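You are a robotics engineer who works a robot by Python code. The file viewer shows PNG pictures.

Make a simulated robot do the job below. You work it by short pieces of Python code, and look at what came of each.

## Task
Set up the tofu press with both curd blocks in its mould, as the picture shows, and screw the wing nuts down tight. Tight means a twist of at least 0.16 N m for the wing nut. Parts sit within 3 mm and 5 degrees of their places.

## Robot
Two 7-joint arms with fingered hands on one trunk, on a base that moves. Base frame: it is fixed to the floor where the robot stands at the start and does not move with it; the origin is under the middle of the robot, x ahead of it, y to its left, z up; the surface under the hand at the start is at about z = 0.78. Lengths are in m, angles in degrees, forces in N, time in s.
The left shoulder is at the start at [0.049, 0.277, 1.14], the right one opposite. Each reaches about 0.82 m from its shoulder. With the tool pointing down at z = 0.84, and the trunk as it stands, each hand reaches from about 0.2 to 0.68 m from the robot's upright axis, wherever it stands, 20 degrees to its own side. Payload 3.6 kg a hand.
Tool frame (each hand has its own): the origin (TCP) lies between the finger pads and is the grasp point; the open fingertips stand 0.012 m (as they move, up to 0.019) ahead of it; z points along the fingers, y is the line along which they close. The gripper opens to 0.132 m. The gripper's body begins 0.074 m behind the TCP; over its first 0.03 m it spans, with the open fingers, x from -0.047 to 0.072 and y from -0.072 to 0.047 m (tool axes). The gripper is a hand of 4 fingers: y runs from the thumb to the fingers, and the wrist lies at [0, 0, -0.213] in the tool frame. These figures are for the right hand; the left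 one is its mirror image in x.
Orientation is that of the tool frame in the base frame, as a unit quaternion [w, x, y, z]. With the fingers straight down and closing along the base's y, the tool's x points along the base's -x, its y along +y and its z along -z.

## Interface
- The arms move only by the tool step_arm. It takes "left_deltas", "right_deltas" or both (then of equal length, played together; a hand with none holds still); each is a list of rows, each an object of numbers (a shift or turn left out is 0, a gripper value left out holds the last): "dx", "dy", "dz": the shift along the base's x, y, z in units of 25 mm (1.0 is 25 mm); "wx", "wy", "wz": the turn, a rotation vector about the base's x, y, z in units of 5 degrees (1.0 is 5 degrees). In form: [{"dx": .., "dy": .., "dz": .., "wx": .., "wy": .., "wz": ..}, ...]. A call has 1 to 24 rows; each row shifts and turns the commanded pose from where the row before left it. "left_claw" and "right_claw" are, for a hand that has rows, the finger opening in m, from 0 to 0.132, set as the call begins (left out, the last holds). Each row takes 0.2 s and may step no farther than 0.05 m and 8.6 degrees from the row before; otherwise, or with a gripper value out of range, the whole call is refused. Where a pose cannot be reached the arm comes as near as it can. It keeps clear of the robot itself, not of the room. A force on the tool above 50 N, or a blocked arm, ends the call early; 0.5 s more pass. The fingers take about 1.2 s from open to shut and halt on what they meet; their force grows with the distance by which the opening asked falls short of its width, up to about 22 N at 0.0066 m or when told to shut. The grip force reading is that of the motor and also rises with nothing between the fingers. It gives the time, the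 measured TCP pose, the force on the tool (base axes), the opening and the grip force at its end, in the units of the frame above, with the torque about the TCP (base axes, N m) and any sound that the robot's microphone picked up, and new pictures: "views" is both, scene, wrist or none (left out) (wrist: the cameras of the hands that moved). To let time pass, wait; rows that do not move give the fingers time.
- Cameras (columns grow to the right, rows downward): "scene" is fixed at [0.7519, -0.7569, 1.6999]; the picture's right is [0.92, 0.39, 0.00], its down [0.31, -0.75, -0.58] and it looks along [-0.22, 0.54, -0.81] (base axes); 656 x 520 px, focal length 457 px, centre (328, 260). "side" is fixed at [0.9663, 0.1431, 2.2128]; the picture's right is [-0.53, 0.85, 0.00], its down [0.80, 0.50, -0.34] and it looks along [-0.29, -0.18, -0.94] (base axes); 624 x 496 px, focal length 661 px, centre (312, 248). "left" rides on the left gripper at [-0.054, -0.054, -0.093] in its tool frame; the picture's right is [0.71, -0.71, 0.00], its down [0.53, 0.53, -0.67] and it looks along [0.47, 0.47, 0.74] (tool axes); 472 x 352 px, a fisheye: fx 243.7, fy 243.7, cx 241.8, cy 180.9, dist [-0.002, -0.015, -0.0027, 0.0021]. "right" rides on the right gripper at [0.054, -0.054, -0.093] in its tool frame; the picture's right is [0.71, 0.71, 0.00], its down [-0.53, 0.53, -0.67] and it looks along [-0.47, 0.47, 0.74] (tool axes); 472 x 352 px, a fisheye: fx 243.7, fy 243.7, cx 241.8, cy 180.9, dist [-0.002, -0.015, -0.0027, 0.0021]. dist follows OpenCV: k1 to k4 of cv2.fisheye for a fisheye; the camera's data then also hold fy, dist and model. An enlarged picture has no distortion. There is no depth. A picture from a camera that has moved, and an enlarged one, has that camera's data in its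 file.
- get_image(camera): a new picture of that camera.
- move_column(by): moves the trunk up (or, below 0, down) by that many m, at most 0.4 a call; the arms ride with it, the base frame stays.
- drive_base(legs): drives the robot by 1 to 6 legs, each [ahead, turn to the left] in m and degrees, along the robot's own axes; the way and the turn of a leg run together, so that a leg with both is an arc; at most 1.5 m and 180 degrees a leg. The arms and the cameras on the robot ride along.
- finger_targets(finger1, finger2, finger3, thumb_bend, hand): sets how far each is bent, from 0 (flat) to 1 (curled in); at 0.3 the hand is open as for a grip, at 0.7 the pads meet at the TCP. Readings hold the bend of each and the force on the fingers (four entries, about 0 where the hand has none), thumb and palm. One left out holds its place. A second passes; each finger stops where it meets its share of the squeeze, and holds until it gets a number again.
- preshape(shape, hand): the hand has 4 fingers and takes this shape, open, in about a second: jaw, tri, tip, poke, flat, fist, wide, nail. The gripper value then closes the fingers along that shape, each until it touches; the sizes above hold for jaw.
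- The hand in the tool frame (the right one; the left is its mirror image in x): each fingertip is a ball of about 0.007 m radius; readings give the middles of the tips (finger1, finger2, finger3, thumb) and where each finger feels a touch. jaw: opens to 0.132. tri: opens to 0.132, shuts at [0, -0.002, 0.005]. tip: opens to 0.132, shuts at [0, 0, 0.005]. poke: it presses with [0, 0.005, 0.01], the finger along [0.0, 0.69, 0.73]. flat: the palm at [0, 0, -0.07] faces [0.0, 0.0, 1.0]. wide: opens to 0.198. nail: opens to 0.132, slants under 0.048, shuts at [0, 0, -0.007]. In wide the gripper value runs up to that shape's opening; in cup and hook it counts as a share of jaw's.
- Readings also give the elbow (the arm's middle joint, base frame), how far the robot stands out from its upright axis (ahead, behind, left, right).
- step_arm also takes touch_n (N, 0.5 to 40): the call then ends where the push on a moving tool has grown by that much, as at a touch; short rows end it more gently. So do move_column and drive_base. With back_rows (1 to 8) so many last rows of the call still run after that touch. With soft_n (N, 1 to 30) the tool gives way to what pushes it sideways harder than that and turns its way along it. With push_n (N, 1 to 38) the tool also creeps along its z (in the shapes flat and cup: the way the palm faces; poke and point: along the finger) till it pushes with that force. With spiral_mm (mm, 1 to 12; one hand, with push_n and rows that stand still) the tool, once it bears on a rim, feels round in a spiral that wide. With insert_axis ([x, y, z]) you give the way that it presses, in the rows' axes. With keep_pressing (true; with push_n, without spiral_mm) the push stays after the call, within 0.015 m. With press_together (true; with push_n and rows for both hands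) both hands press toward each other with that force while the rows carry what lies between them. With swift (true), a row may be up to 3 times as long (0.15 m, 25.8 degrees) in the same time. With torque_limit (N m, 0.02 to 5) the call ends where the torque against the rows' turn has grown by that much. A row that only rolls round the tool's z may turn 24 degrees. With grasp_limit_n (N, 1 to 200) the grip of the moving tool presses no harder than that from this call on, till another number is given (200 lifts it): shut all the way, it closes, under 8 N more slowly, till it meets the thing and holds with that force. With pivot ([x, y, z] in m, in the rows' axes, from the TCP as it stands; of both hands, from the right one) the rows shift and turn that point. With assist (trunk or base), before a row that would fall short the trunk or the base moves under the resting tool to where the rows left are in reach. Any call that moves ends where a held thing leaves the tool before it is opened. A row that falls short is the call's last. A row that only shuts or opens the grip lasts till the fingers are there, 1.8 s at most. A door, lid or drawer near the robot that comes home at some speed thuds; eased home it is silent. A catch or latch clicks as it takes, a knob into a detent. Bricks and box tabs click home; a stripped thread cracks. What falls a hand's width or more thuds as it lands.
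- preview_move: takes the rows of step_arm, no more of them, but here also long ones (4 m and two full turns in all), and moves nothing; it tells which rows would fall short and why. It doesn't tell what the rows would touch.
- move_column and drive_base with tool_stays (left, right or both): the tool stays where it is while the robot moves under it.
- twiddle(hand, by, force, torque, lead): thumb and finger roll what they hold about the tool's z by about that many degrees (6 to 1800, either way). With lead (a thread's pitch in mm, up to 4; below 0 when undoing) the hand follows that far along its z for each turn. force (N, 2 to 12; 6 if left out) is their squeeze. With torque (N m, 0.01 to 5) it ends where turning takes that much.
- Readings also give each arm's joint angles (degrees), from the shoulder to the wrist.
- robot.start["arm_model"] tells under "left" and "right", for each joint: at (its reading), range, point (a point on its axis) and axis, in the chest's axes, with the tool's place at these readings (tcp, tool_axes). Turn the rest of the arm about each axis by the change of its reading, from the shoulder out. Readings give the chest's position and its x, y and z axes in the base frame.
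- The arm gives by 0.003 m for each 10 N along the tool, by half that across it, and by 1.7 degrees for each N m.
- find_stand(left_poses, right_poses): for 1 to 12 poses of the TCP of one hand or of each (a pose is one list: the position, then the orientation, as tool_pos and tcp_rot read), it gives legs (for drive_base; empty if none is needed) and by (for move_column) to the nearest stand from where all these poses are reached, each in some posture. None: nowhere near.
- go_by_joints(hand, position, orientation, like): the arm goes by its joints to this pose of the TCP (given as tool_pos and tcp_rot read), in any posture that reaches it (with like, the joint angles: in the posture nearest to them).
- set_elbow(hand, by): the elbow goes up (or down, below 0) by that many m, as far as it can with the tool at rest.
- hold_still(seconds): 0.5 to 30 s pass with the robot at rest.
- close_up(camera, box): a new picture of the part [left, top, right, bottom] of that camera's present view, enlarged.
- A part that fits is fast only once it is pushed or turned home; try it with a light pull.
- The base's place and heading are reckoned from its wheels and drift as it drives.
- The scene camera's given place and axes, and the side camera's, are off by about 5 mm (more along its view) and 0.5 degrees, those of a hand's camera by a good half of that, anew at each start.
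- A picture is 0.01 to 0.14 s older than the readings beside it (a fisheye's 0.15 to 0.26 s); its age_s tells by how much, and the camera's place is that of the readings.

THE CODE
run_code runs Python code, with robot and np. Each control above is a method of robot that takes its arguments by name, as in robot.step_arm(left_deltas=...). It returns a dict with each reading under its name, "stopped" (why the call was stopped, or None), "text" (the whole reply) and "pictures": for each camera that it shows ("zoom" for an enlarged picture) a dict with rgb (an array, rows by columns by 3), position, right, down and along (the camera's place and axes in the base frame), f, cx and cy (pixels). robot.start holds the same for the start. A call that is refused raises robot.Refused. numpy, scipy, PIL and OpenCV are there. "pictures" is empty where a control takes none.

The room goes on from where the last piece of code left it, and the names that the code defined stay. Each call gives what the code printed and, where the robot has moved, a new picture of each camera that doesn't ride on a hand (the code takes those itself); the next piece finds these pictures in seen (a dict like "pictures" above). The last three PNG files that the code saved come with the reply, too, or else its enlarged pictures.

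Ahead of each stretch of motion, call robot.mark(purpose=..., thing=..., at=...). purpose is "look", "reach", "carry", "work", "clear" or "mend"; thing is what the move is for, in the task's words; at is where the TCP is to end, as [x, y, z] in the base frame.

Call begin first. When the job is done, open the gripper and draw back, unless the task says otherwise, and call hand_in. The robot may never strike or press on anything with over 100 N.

Request:
begin()

```text
The code runs in /workdir/runs/start0.
clock: 0.0
left_tool_pos: [0.4682, 0.1169, 0.9892]
left_tcp_rot: [0.0, 0.0, 1.0, 0.0]
left_wrist_force: [0.3, -0.8, -0.2]
left_wrist_torque: [0.01, -0.04, -0.01]
left_gripper_width: 0.132
left_grip_force: 0.1
left_shape: jaw
left_bend: [0.3, 0.3, 0.3, 0.3]
left_finger forces: [0.1, 0.1, 0.0, 0.0, 0.1, 0.0]
left_fingertips: [[-0.0729, -0.0003, 0.0049], [-0.0001, 0.0732, 0.0047], [0.0734, 0.0007, 0.0054], [0.0006, -0.0732, 0.0043]]
left_joint angles: [82.8, 38.5, -56.7, 93.5, -91.4, 104.0, -19.4]
left_elbow: [0.3487, 0.37, 1.1345]
right_tool_pos: [0.4912, -0.3084, 1.0433]
right_tcp_rot: [0.0, -0.001, 1.0, 0.0]
right_wrist_force: [-0.1, -0.3, 0.4]
right_wrist_torque: [0.0, -0.01, -0.04]
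right_gripper_width: 0.1319
right_grip_force: 0.0
right_shape: jaw
right_bend: [0.3, 0.3, 0.3, 0.3]
right_finger forces: [0.1, 0.1, 0.1, 0.1, 0.0, 0.0]
right_fingertips: [[0.072, 0.001, 0.0046], [0.0004, 0.0723, 0.0051], [-0.0722, 0.0003, 0.0046], [0.0007, -0.0729, 0.0045]]
right_joint angles: [72.9, 58.8, -39.3, 92.0, 88.3, -115.2, -43.4]
right_elbow: [0.2891, -0.4773, 1.1365]
trunk travel left (down, up): [-0.4, 0.276]
robot x, y, heading: [0.0018, -0.0035, -0.1]
stands out: [0.571, 0.259, 0.439, 0.555]
chest position: [0.0089, -0.0011, 1.1226]
chest axes: [[0.9992, 0.0, -0.039], [0.0, 1.0, 0.0], [0.039, 0.0, 0.9992]]
at 0 s; pictures: scene, side
```

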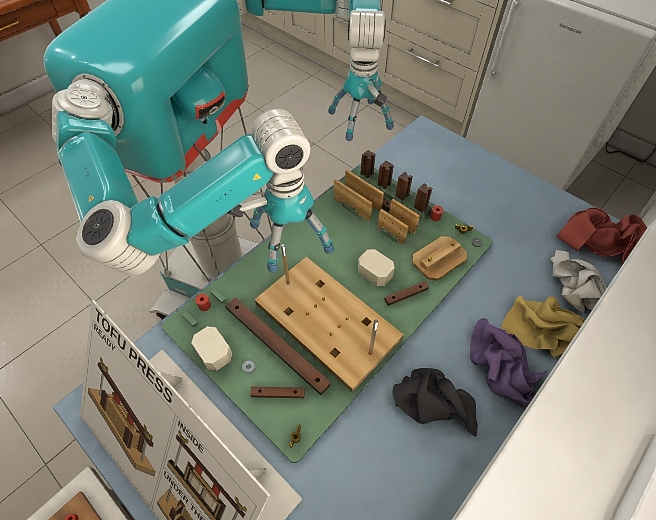

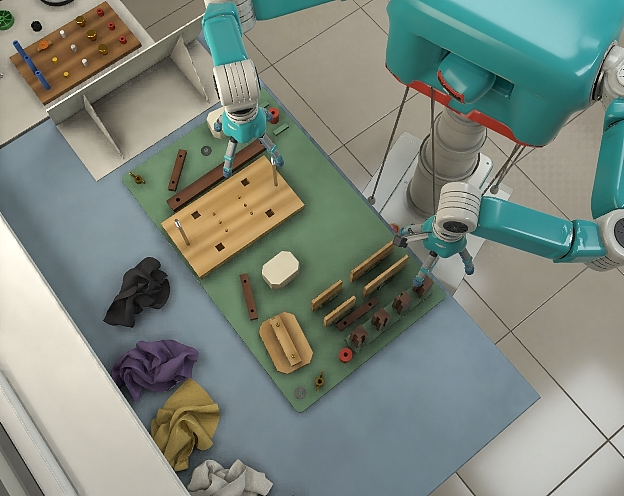

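```python
from PIL import Image
import cv2, json
print(robot.start.keys())
def save(p, name):
    Image.fromarray(p['rgb']).save(name)
r = robot.close_up(camera='scene', box=[60,290,290,520])
print(r['text']); save(r['pictures']['zoom'],'card.png')
print({k:v for k,v in r['pictures']['zoom'].items() if k!='rgb'}, r['pictures']['zoom']['rgb'].shape)
```

```text
dict_keys(['stopped', 'text', 'clock', 'left_tool_pos', 'left_tcp_rot', 'left_wrist_force', 'left_wrist_torque', 'left_gripper_width', 'left_grip_force', 'left_shape', 'left_bend', 'left_finger forces', 'left_fingertips', 'left_joint angles', 'left_elbow', 'right_tool_pos', 'right_tcp_rot', 'right_wrist_force', 'right_wrist_torque', 'right_gripper_width', 'right_grip_force', 'right_shape', 'right_bend', 'right_finger forces', 'right_fingertips', 'right_joint angles', 'right_elbow', 'trunk travel left (down, up)', 'robot x, y, heading', 'stands out', 'chest position', 'chest axes', 'pictures', 'arm_model'])
2.26 times; it has an f, cx and cy of its own
{'position': array([ 0.7519, -0.7569,  1.6999]), 'right': array([0.9226, 0.3857, 0.    ]), 'down': array([ 0.3142, -0.7516, -0.58  ]), 'along': array([-0.2237,  0.5352, -0.8146]), 'f': 1032.3, 'cx': 673.9, 'cy': -67.8, 'age_s': 0.049} (520, 656, 3)
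at 0 s; pictures: card.png
```

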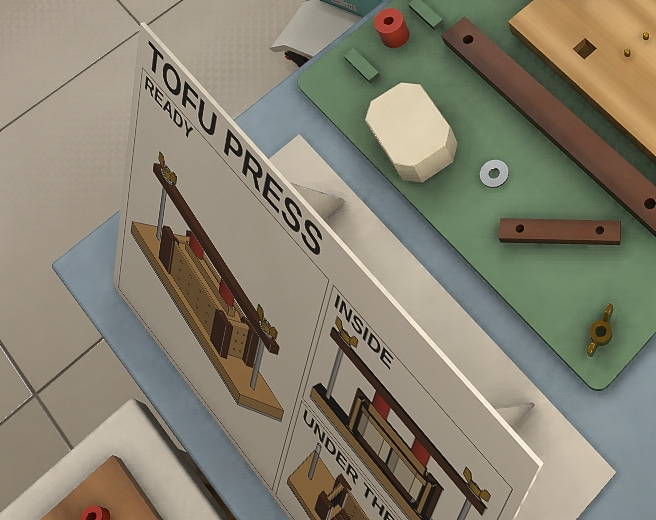

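```python
Z={}
def zoom(cam, box, name=None):
    r = robot.close_up(camera=cam, box=box)
    p = r['pictures']['zoom']
    if name: save(p,name); Z[name]=p
    return p
zoom('scene',[70,340,190,480],'c1.png')
zoom('scene',[150,410,270,520],'c2.png')
print(robot.start['arm_model'])
```

```text
{'left': {'at': [82.83, 38.52, -56.67, 93.53, -91.42, 104.01, -19.38], 'range': [[-66.0, 170.0], [-23.0, 147.0], [-147.0, 147.0], [2.0, 144.0], [-164.0, 164.0], [-115.0, 115.0], [-172.0, 172.0]], 'point': [[0.0188, 0.2146, 0.0015], [0.0387, 0.2774, 0.0183], [0.1252, 0.3132, 0.0181], [0.3378, 0.3705, 0.0249], [0.3942, 0.2957, 0.0488], [0.4554, 0.1165, 0.0986], [0.4575, 0.1165, 0.0437]], 'axis': [[0.0003, -0.9553, -0.2955], [0.1238, -0.2932, 0.948], [-0.9242, -0.3819, 0.0026], [0.0951, -0.2366, -0.967], [-0.3123, 0.9152, -0.2546], [0.9426, 0.332, 0.037], [-0.0392, 0.0, 0.9992]], 'slides': [False, False, False, False, False, False, False], 'tcp': [0.4637, 0.1165, -0.1141], 'tool_axes': [[-0.9992, -0.0002, -0.0392], [-0.0002, 1.0, 0.0], [0.0392, 0.0, -0.9992]]}, 'right': {'at': [72.89, 58.8, -39.27, 91.98, 88.3, -115.22, -43.39], 'range': [[-66.0, 170.0], [-23.0, 147.0], [-147.0, 147.0], [2.0, 144.0], [-164.0, 164.0], [-115.0, 115.0], [-172.0, 172.0]], 'point': [[0.0188, -0.2146, 0.0015], [0.038, -0.2784, 0.0151], [0.1049, -0.3439, 0.0138], [0.2793, -0.4781, 0.0241], [0.3564, -0.4372, 0.0656], [0.4747, -0.3083, 0.1536], [0.4768, -0.3083, 0.0987]], 'axis': [[-0.0003, -0.9553, 0.2955], [-0.2932, -0.2825, -0.9134], [0.7146, -0.6994, -0.0131], [-0.3061, -0.3295, 0.8932], [0.6039, 0.6581, 0.4497], [0.7266, -0.6865, 0.0289], [0.0392, -0.0006, -0.9992]], 'slides': [False, False, False, False, False, False, False], 'tcp': [0.483, -0.3084, -0.0591], 'tool_axes': [[-0.9992, -0.0006, -0.0392], [-0.0006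, 1.0, -0.0006], [0.0392, -0.0006, -0.9992]]}}
at 0 s; pictures: c1.png, c2.png
```

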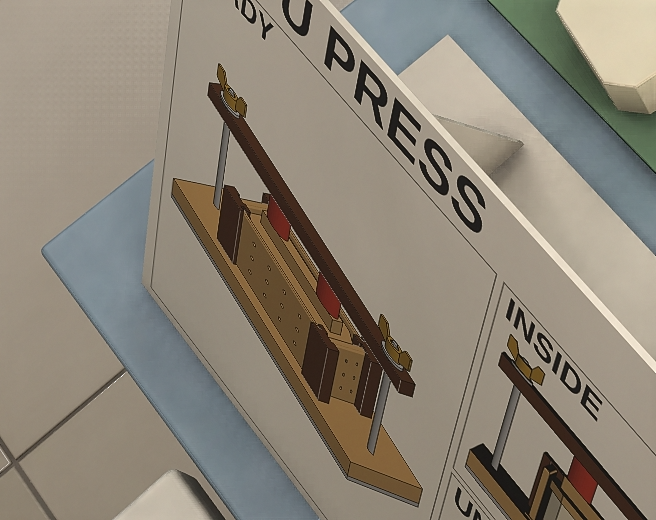

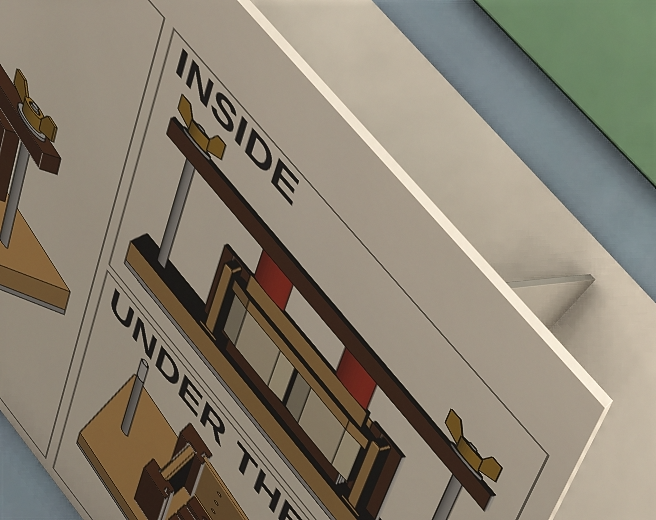

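```python
def ray(p,u,v):
    if p.get('model') is not None or p.get('dist') is not None:
        K=np.array([[p['f'],0,p['cx']],[0,p.get('fy',p['f']),p['cy']],[0,0,1.]])
        xy=cv2.fisheye.undistortPoints(np.array([[[u,v]]],float),K,np.array(p['dist'],float))[0,0]
        x,y=xy
    else:
        x=(u-p['cx'])/p['f']; y=(v-p['cy'])/p['f']
    d=np.array(p['along'])+x*np.array(p['right'])+y*np.array(p['down'])
    return np.array(p['position']), d/np.linalg.norm(d)
def hit(p,u,v,z):
    o,d=ray(p,u,v); return o+d*(z-o[2])/d[2]
def proj(p,X):
    X=np.asarray(X,float); D=X-np.array(p['position'])
    x=D@np.array(p['right']); y=D@np.array(p['down']); z=D@np.array(p['along'])
    if p.get('dist') is not None:
        r=np.sqrt(x*x+y*y)+1e-12; th=np.arctan2(r,z); k=p['dist']
        td=th*(1+k[0]*th**2+k[1]*th**4+k[2]*th**6+k[3]*th**8)
        return np.stack([p['cx']+p['f']*td*x/r, p['cy']+p.get('fy',p['f'])*td*y/r],-1)
    return np.stack([p['cx']+p['f']*x/z, p['cy']+p['f']*y/z],-1)
def tri(obs):
    A=np.zeros((3,3)); b=np.zeros(3)
    for p,u,v in obs:
        o,d=ray(p,u,v); M=np.eye(3)-np.outer(d,d); A+=M; b+=M@o
    X=np.linalg.solve(A,b)
    return X,[np.round(proj(p,X)-[u,v],1) for p,u,v in obs]
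S0=robot.start['pictures']['scene']; D0=robot.start['pictures']['side']
print({k:v for k,v in S0.items() if k!='rgb'});print({k:v for k,v in D0.items() if k!='rgb'})
cz=Z.get('card') or zoom('scene',[60,290,290,520])
print(hit(cz,118,290,0.78), hit(cz,278,495,0.78))
print(tri([(S0,93,299),(D0,203,8)]), tri([(S0,270,494),(D0,46,110)]))
tiles=[]
for x0 in (70,170):
  for y0 in (290,360,434):
    tiles.append(zoom('scene',[x0,y0,x0+108,y0+86]))
def mosaic(tiles,P):
    out=np.zeros(P.shape[:2]+(3,),np.float32); W=np.zeros(P.shape[:2],np.float32)
    for t in tiles:
        uv=proj(t,P).astype(np.float32); h,w=t['rgb'].shape[:2]
        m=np.clip(np.minimum(np.minimum(uv[...,0],w-1-uv[...,0]),np.minimum(uv[...,1],h-1-uv[...,1])),0,30)
        im=cv2.remap(t['rgb'],uv[...,0],uv[...,1],cv2.INTER_CUBIC)
        out+=im*m[...,None]; W+=m
    return (out/np.maximum(W,1e-6)[...,None]).astype(np.uint8)
```

```text
{'position': array([ 0.7519, -0.7569,  1.6999]), 'right': array([0.9226, 0.3857, 0.    ]), 'down': array([ 0.3142, -0.7516, -0.58  ]), 'along': array([-0.2237,  0.5352, -0.8146]), 'f': 456.6, 'cx': 328.0, 'cy': 260.0, 'age_s': 0.049}
{'position': array([0.9663, 0.1431, 2.2128]), 'right': array([-0.5272,  0.8497,  0.    ]), 'down': array([ 0.7986,  0.4955, -0.3417]), 'along': array([-0.2904, -0.1801, -0.9398]), 'f': 660.8, 'cx': 312.0, 'cy': 248.0, 'age_s': 0.042}
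[ 0.19792728 -0.69622424  0.78      ] [ 0.42143713 -0.77519196  0.78      ]
(array([ 0.27023125, -0.5590688 ,  1.07199539]), [array([3.2, 1.4]), array([ 0.7, -2.5])]) (array([ 0.64190198, -0.69687424,  1.04693745]), [array([-2.8, -2. ]), array([-1.4,  1.6])])
at 0 s; pictures: 009_zoom.png, 010_zoom.png, 011_zoom.png
```

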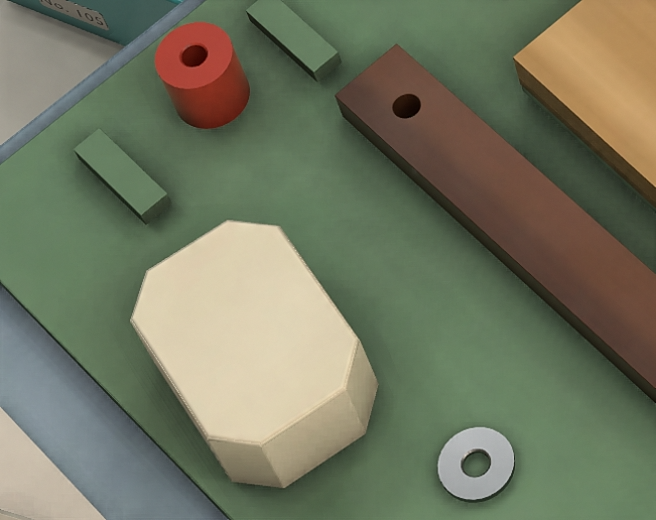

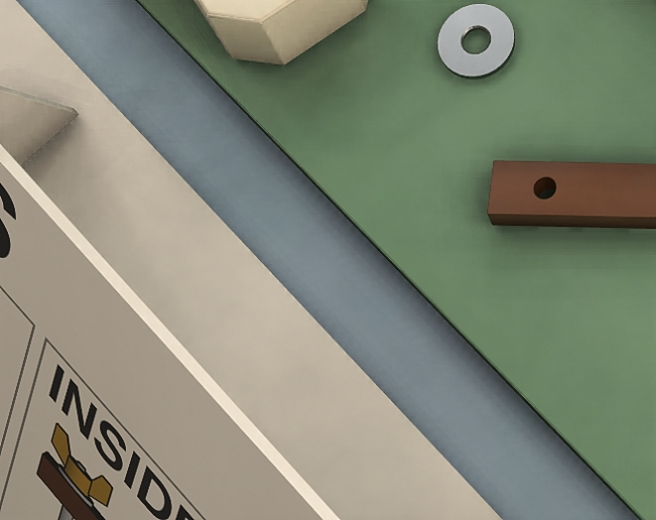

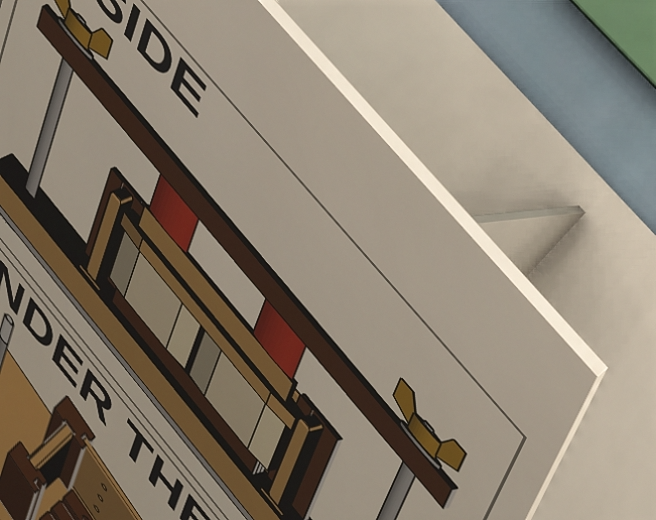

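```python
B1=hit(cz,118,290,0.78); B2=hit(cz,278,495,0.78)
e=(B2-B1); e/=np.linalg.norm(e)
# top-left corner on plane containing the bottom edge & perpendicular to e
o,d=ray(cz,141,26); t=((B1-o)@e)/(d@e); TL=o+t*d; print(TL, np.linalg.norm(TL-B1))
up=(TL-B1)/np.linalg.norm(TL-B1)
H=np.linalg.norm(TL-B1)
s=np.arange(-0.005,0.44,0.00033); tt=np.arange(H+0.005,-0.005,-0.00033)
P=B1+s[None,:,None]*e+tt[:,None,None]*up
im=mosaic(tiles,P); Image.fromarray(im).save('card_rect.png'); print(im.shape)
```

```text
[ 0.24756038 -0.55574299  1.0484233 ] 0.3070008009317244
(961, 1349, 3)
at 0 s; pictures: card_rect.png
```

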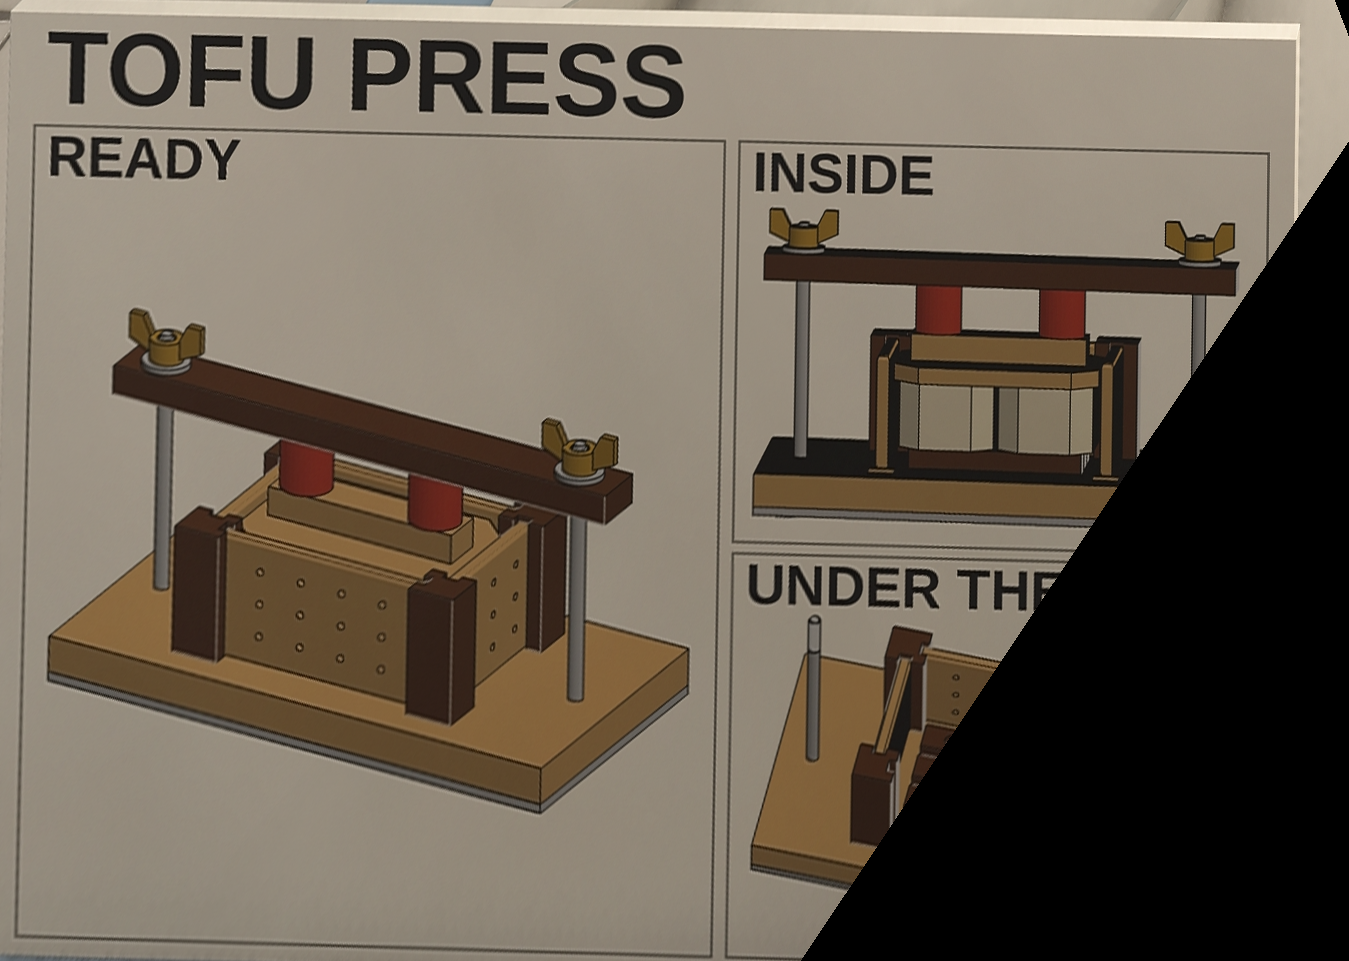

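```python
zoom('scene',[325,140,445,250],'s_rack.png')
zoom('side',[300,230,450,370],'d_rack.png')
zoom('scene',[245,235,415,395],'s_base.png')
```

```text
at 0 s; pictures: s_rack.png, d_rack.png, s_base.png
```

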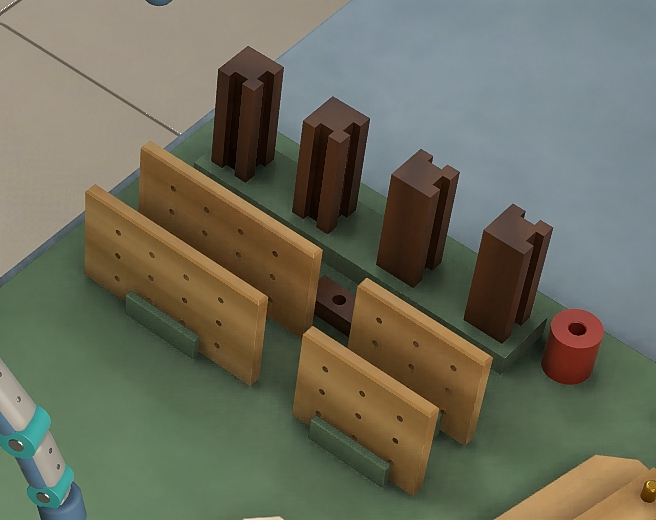

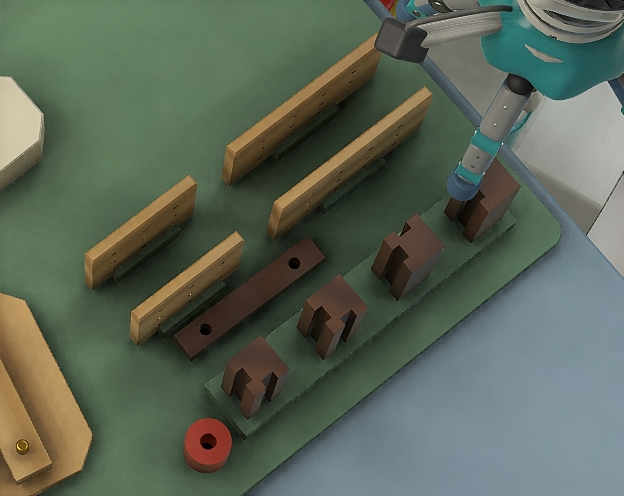

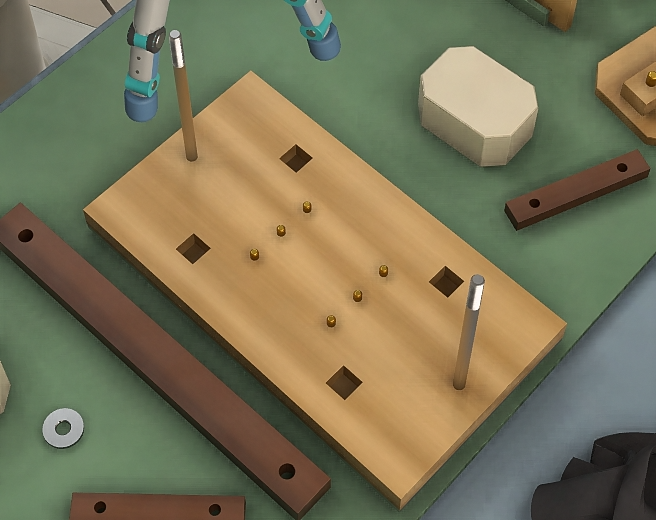

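```python
zoom('side',[150,145,320,285],'d_base.png')
zoom('side',[230,240,370,410],'d_lid.png')
zoom('scene',[350,195,495,315],'s_lid.png')
```

```text
at 0 s; pictures: d_base.png, d_lid.png, s_lid.png
```

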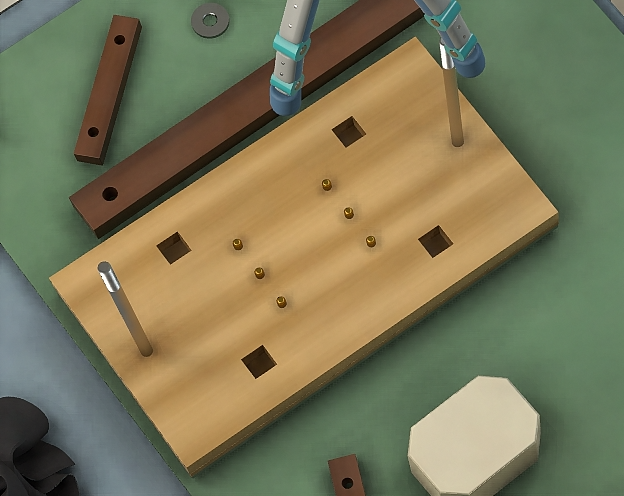

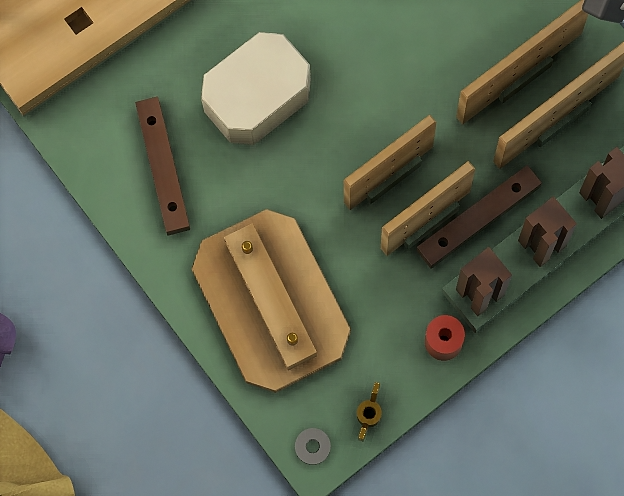

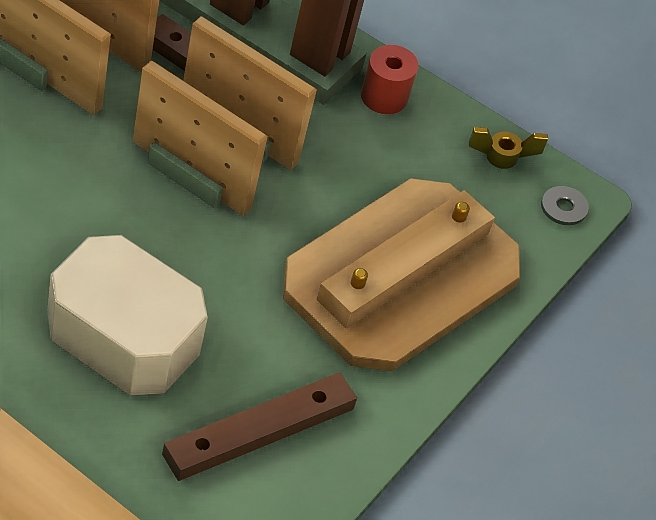

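```python
zoom('scene',[160,275,340,465],'s_right.png')
zoom('side',[115,80,300,220],'d_right.png')
for c in ('left','right'):
    r=robot.get_image(camera=c); p=r['pictures'][c]; Z['h0'+c]=p
    print({k:v for k,v in p.items() if k!='rgb'})
Image.fromarray(np.hstack([Z['h0left']['rgb'],Z['h0right']['rgb']])).resize((1888,704),Image.LANCZOS).save('hands.png')
```

```text
{'position': array([0.523 , 0.0635, 1.0818]), 'right': array([-7.051e-01, -7.092e-01, -4.000e-04]), 'down': array([-0.5275,  0.524 ,  0.6687]), 'along': array([-0.4741,  0.4717, -0.7435]), 'f': 243.7, 'cx': 241.8, 'cy': 180.9, 'fy': 243.7, 'dist': array([-0.002 , -0.015 , -0.0027,  0.0021]), 'model': 'fisheye', 'age_s': 0.21}
{'position': array([ 0.4372, -0.3622,  1.1353]), 'right': array([-7.068e-01,  7.074e-01,  2.000e-04]), 'down': array([0.5272, 0.5265, 0.6669]), 'along': array([ 0.4717,  0.4715, -0.7452]), 'f': 243.7, 'cx': 241.8, 'cy': 180.9, 'fy': 243.7, 'dist': array([-0.002 , -0.015 , -0.0027,  0.0021]), 'model': 'fisheye', 'age_s': 0.196}
at 0 s; pictures: s_right.png, d_right.png, hands.png
```

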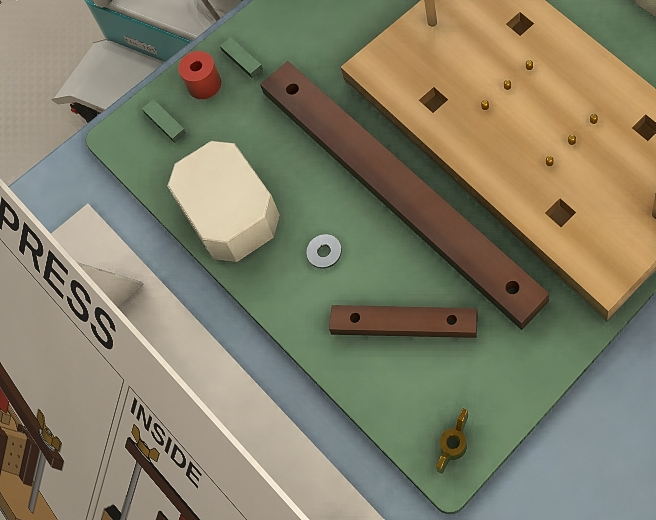

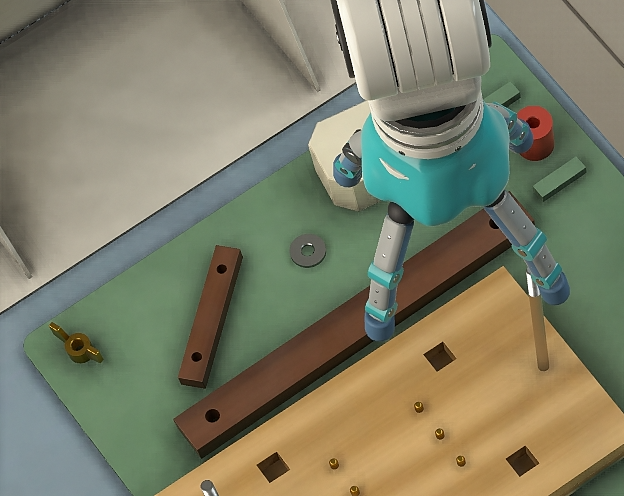

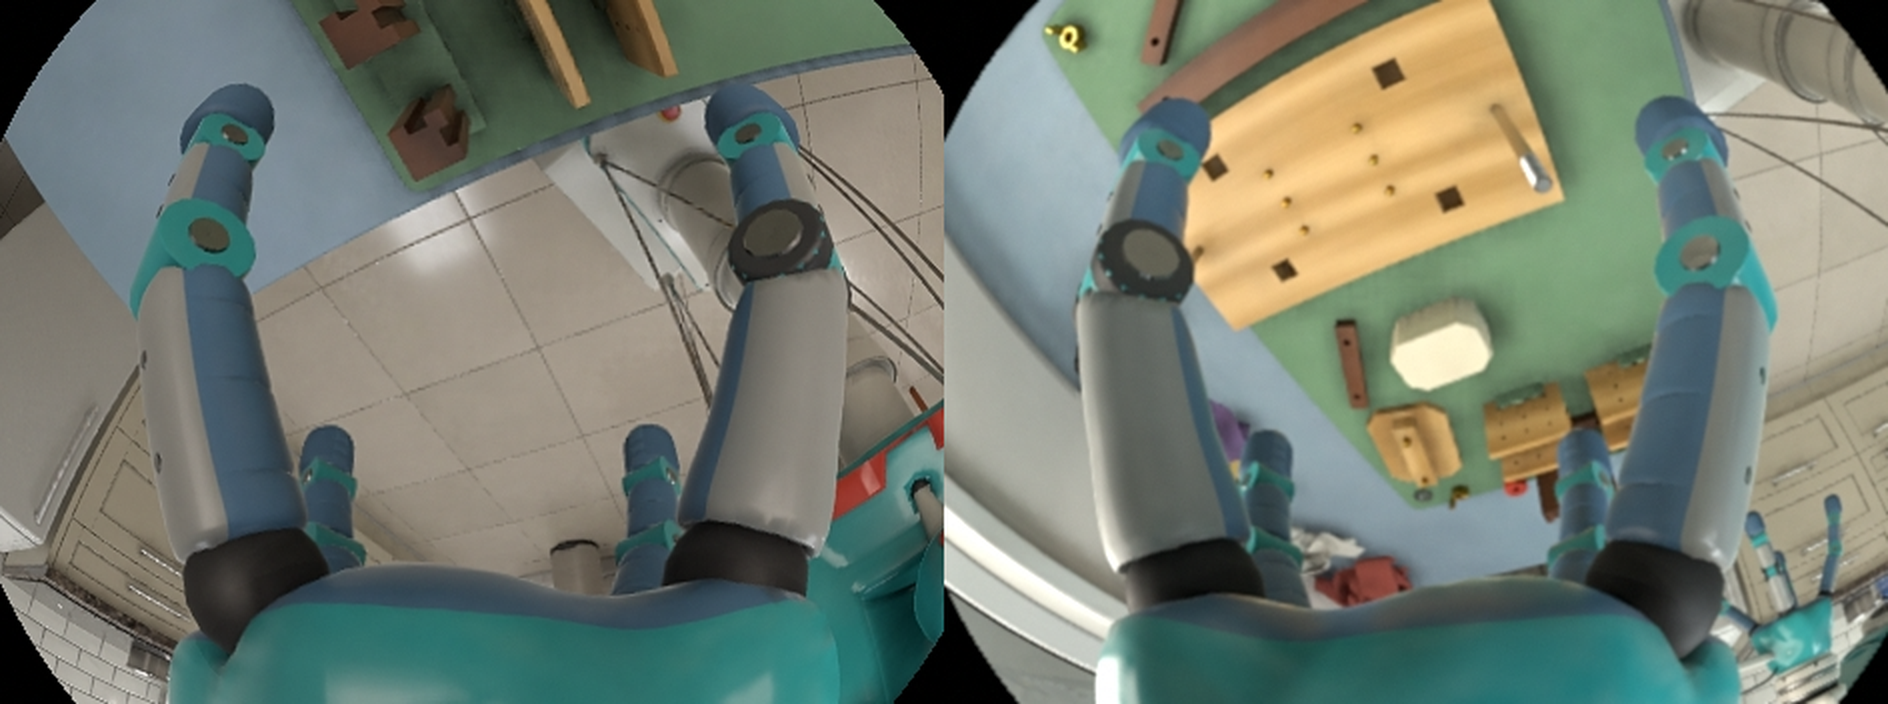

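```python
import pickle, os
from PIL import ImageDraw
def gettiles(cam, x0,y0,x1,y1):
    W,Hh=(656,520) if cam=='scene' else (624,496)
    w,h=W/6+0.1,Hh/6+0.1
    T=[]
    for x in np.arange(x0,x1-w*0.1,w*0.9):
        for y in np.arange(y0,y1-h*0.1,h*0.9):
            T.append(robot.close_up(camera=cam,box=[float(x),float(y),float(x+w),float(y+h)])['pictures']['zoom'])
    return T
TS=gettiles('scene',155,60,500,470); TD=gettiles('side',115,80,485,420)
print(len(TS),len(TD), TS[0]['f'],TD[0]['f'])
pickle.dump((TS,TD,S0,D0),open('tiles0.pkl','wb'))
def ortho(T,x0,x1,y0,y1,z,res,grid=0.05):
    xs=np.arange(x1,x0,-res); ys=np.arange(y1,y0,-res)
    P=np.stack(np.broadcast_arrays(xs[:,None],ys[None,:],np.array(z)),-1)
    im=Image.fromarray(mosaic(T,P)); d=ImageDraw.Draw(im)
    if grid:
        for x in np.arange(np.ceil(x0/grid)*grid,x1,grid):
            d.line([(0,(x1-x)/res),(im.width,(x1-x)/res)],fill=(255,255,255),width=1); d.text((2,(x1-x)/res),'%.3f'%x,fill=(255,255,0))
        for y in np.arange(np.ceil(y0/grid)*grid,y1,grid):
            d.line([((y1-y)/res,0),((y1-y)/res,im.height)],fill=(255,255,255),width=1); d.text(((y1-y)/res+2,2),'%.3f'%y,fill=(255,255,0))
    return im
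ortho(TS,0.2,0.85,-0.6,0.25,0.785,0.0007).save('o_s.png')
ortho(TD,0.2,0.85,-0.6,0.25,0.785,0.0007).save('o_d.png')
```

```text
Traceback (most recent call last):
  File "code8", line 12, in <module>
    TS=gettiles('scene',155,60,500,470); TD=gettiles('side',115,80,485,420)
  File "code8", line 10, in gettiles
    T.append(robot.close_up(camera=cam,box=[float(x),float(y),float(x+w),float(y+h)])['pictures']['zoom'])
             ~~~~~~~~~~~~~~^^^^^^^^^^^^^^^^^^^^^^^^^^^^^^^^^^^^^^^^^^^^^^^^^^^^^^^^^^
Refused: 537.2166666666667 is not a number from 0 to 520
at 0 s; pictures: 024_zoom.png, 025_zoom.png, 026_zoom.png
```

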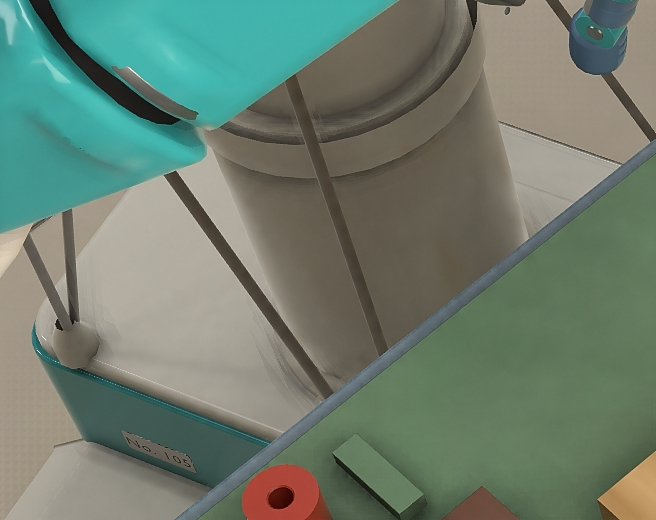

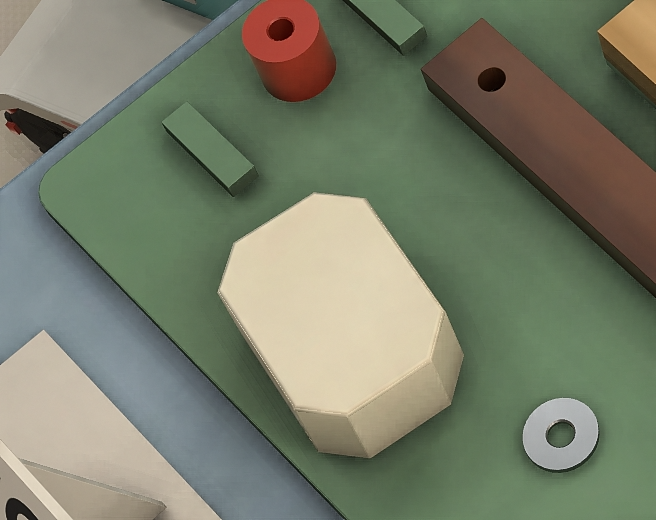

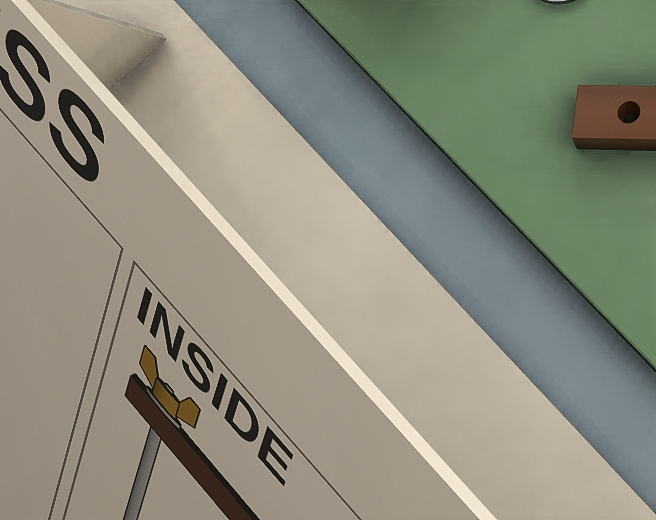

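```python
def gettiles(cam, x0,y0,x1,y1):
    W,Hh=(656,520) if cam=='scene' else (624,496)
    w,h=W/6+0.1,Hh/6+0.1
    T=[]
    for x in np.arange(x0,x1-w*0.1,w*0.9):
        for y in np.arange(y0,y1-h*0.1,h*0.9):
            xx=min(x,W-w); yy=min(y,Hh-h)
            T.append(robot.close_up(camera=cam,box=[float(xx),float(yy),float(xx+w),float(yy+h)])['pictures']['zoom'])
    return T
TS=gettiles('scene',155,60,500,470); TD=gettiles('side',115,80,485,420)
print(len(TS),len(TD), TS[0]['f'],TD[0]['f'])
pickle.dump((TS,TD,S0,D0),open('tiles0.pkl','wb'))
def ortho(T,x0,x1,y0,y1,z,res,grid=0.05):
    xs=np.arange(x1,x0,-res); ys=np.arange(y1,y0,-res)
    P=np.stack(np.broadcast_arrays(xs[:,None],ys[None,:],np.array(z)),-1)
    im=Image.fromarray(mosaic(T,P)); d=ImageDraw.Draw(im)
    if grid:
        for x in np.arange(np.ceil(x0/grid)*grid,x1,grid):
            d.line([(0,(x1-x)/res),(im.width,(x1-x)/res)],fill=(255,255,255),width=1); d.text((2,(x1-x)/res),'%.3f'%x,fill=(255,255,0))
        for y in np.arange(np.ceil(y0/grid)*grid,y1,grid):
            d.line([((y1-y)/res,0),((y1-y)/res,im.height)],fill=(255,255,255),width=1); d.text(((y1-y)/res+2,2),'%.3f'%y,fill=(255,255,0))
    return im
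ortho(TS,0.2,0.85,-0.6,0.25,0.785,0.0007).save('o_s.png')
ortho(TD,0.2,0.85,-0.6,0.25,0.785,0.0007).save('o_d.png')
```

```text
24 20 2735.5 3958.7
at 0 s; pictures: o_s.png, o_d.png
```

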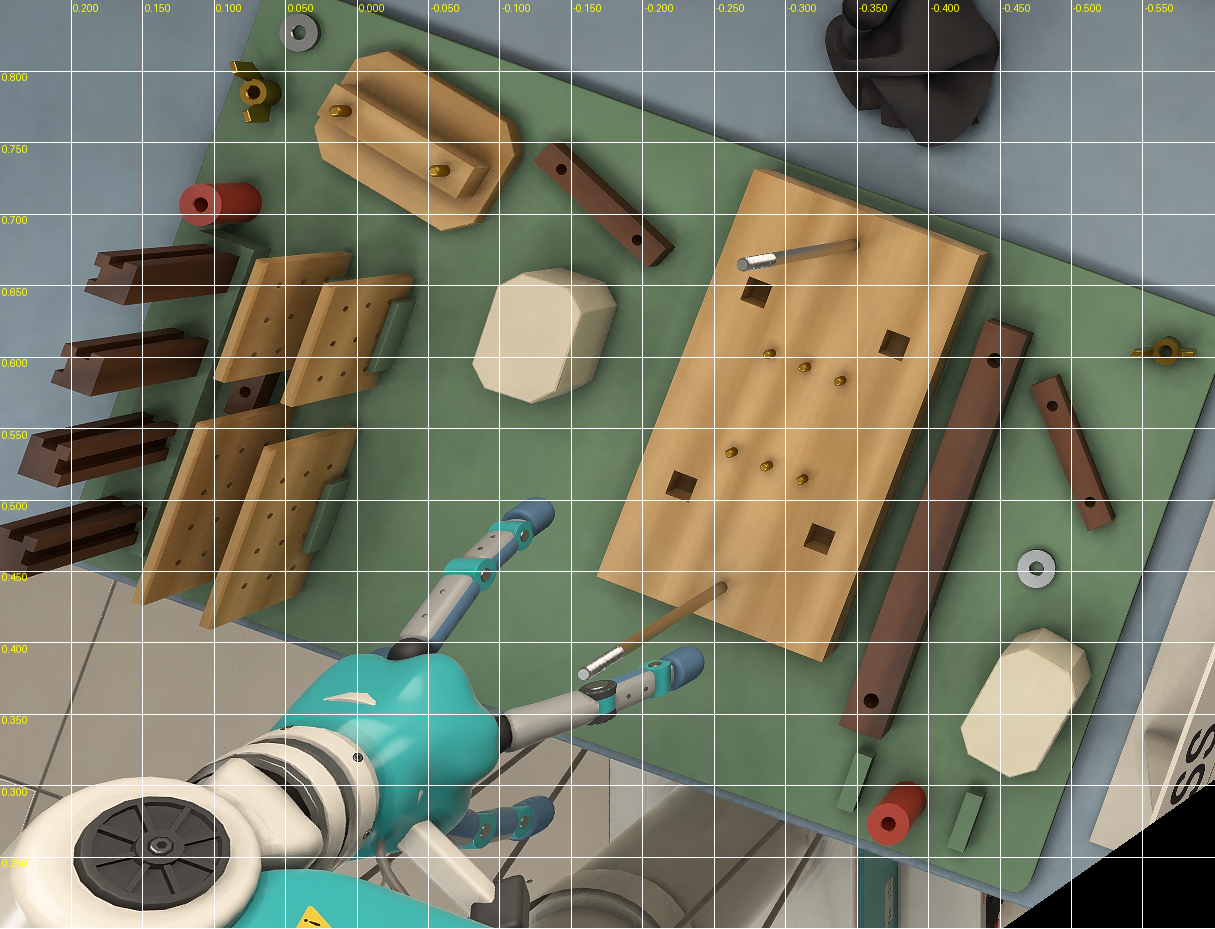

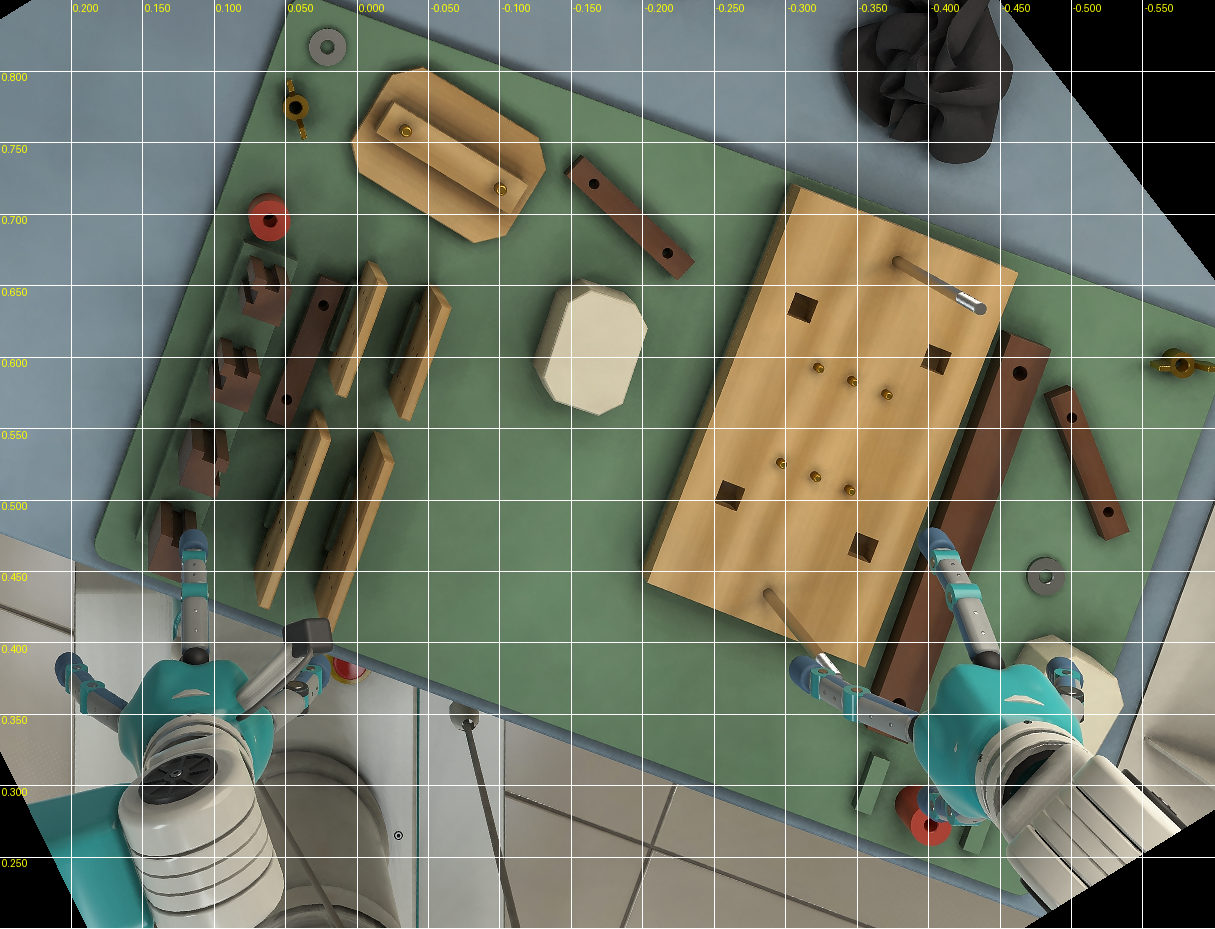

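```python
from scipy.spatial.transform import Rotation as Rot
from scipy.optimize import least_squares
def q2R(q): return Rot.from_quat([q[1],q[2],q[3],q[0]]).as_matrix()
def tips(r,h):
    R=q2R(r[h+'_tcp_rot']); return np.array(r[h+'_tool_pos'])+np.array(r[h+'_fingertips'])@R.T
def virt(cam0,X,f,n=200):
    # virtual crop (same axes as cam0) centred on X
    p=dict(position=np.array(cam0['position']),right=np.array(cam0['right']),down=np.array(cam0['down']),along=np.array(cam0['along']),f=f,cx=0,cy=0)
    uv=proj(p,X); p['cx']=n/2-uv[0]; p['cy']=n/2-uv[1]; return p
def render(T,p,w,h):
    u,v=np.meshgrid(np.arange(w)+0.5,np.arange(h)+0.5)
    P=p['position']+p['along']+((u-p['cx'])/p['f'])[...,None]*p['right']+((v-p['cy'])/p['f'])[...,None]*p['down']
    return mosaic(T,P)
def mosaic(tiles,P):
    out=np.zeros(P.shape[:2]+(3,),np.float32); W=np.zeros(P.shape[:2],np.float32)
    for t in tiles:
        h,w=t['rgb'].shape[:2]
        c=proj(t,P[::max(1,P.shape[0]//12),::max(1,P.shape[1]//12)])
        if c[...,0].max()<-150 or c[...,0].min()>w+150 or c[...,1].max()<-150 or c[...,1].min()>h+150: continue
        uv=(proj(t,P)-0.5).astype(np.float32)
        m=np.clip(np.minimum(np.minimum(uv[...,0],w-1-uv[...,0]),np.minimum(uv[...,1],h-1-uv[...,1])),0,30)
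        im=cv2.remap(t['rgb'],uv[...,0],uv[...,1],cv2.INTER_CUBIC)
        out+=im*m[...,None]; W+=m
    return (out/np.maximum(W,1e-6)[...,None]).astype(np.uint8)
r0=robot.start
TP=np.vstack([tips(r0,'left'),tips(r0,'right')])
sheet=Image.new('RGB',(1200,1200)); VC={}
for ci,(T,c0,f) in enumerate(((TS,S0,5000),(TD,D0,7000))):
    for i,X in enumerate(TP):
        p=virt(c0,X,f,300); im=Image.fromarray(render(T,p,300,300)); d=ImageDraw.Draw(im)
        rr=f*0.007/((X-p['position'])@p['along'])
        d.ellipse([150-rr,150-rr,150+rr,150+rr],outline=(255,0,0)); d.text((3,3),f'{ci},{i}',fill=(255,255,0))
        VC[ci,i]=p
        sheet.paste(im,((i%4)*300,(ci*2+i//4)*300))
sheet.save('tips.png')
```

```text
at 0 s; pictures: tips.png
```

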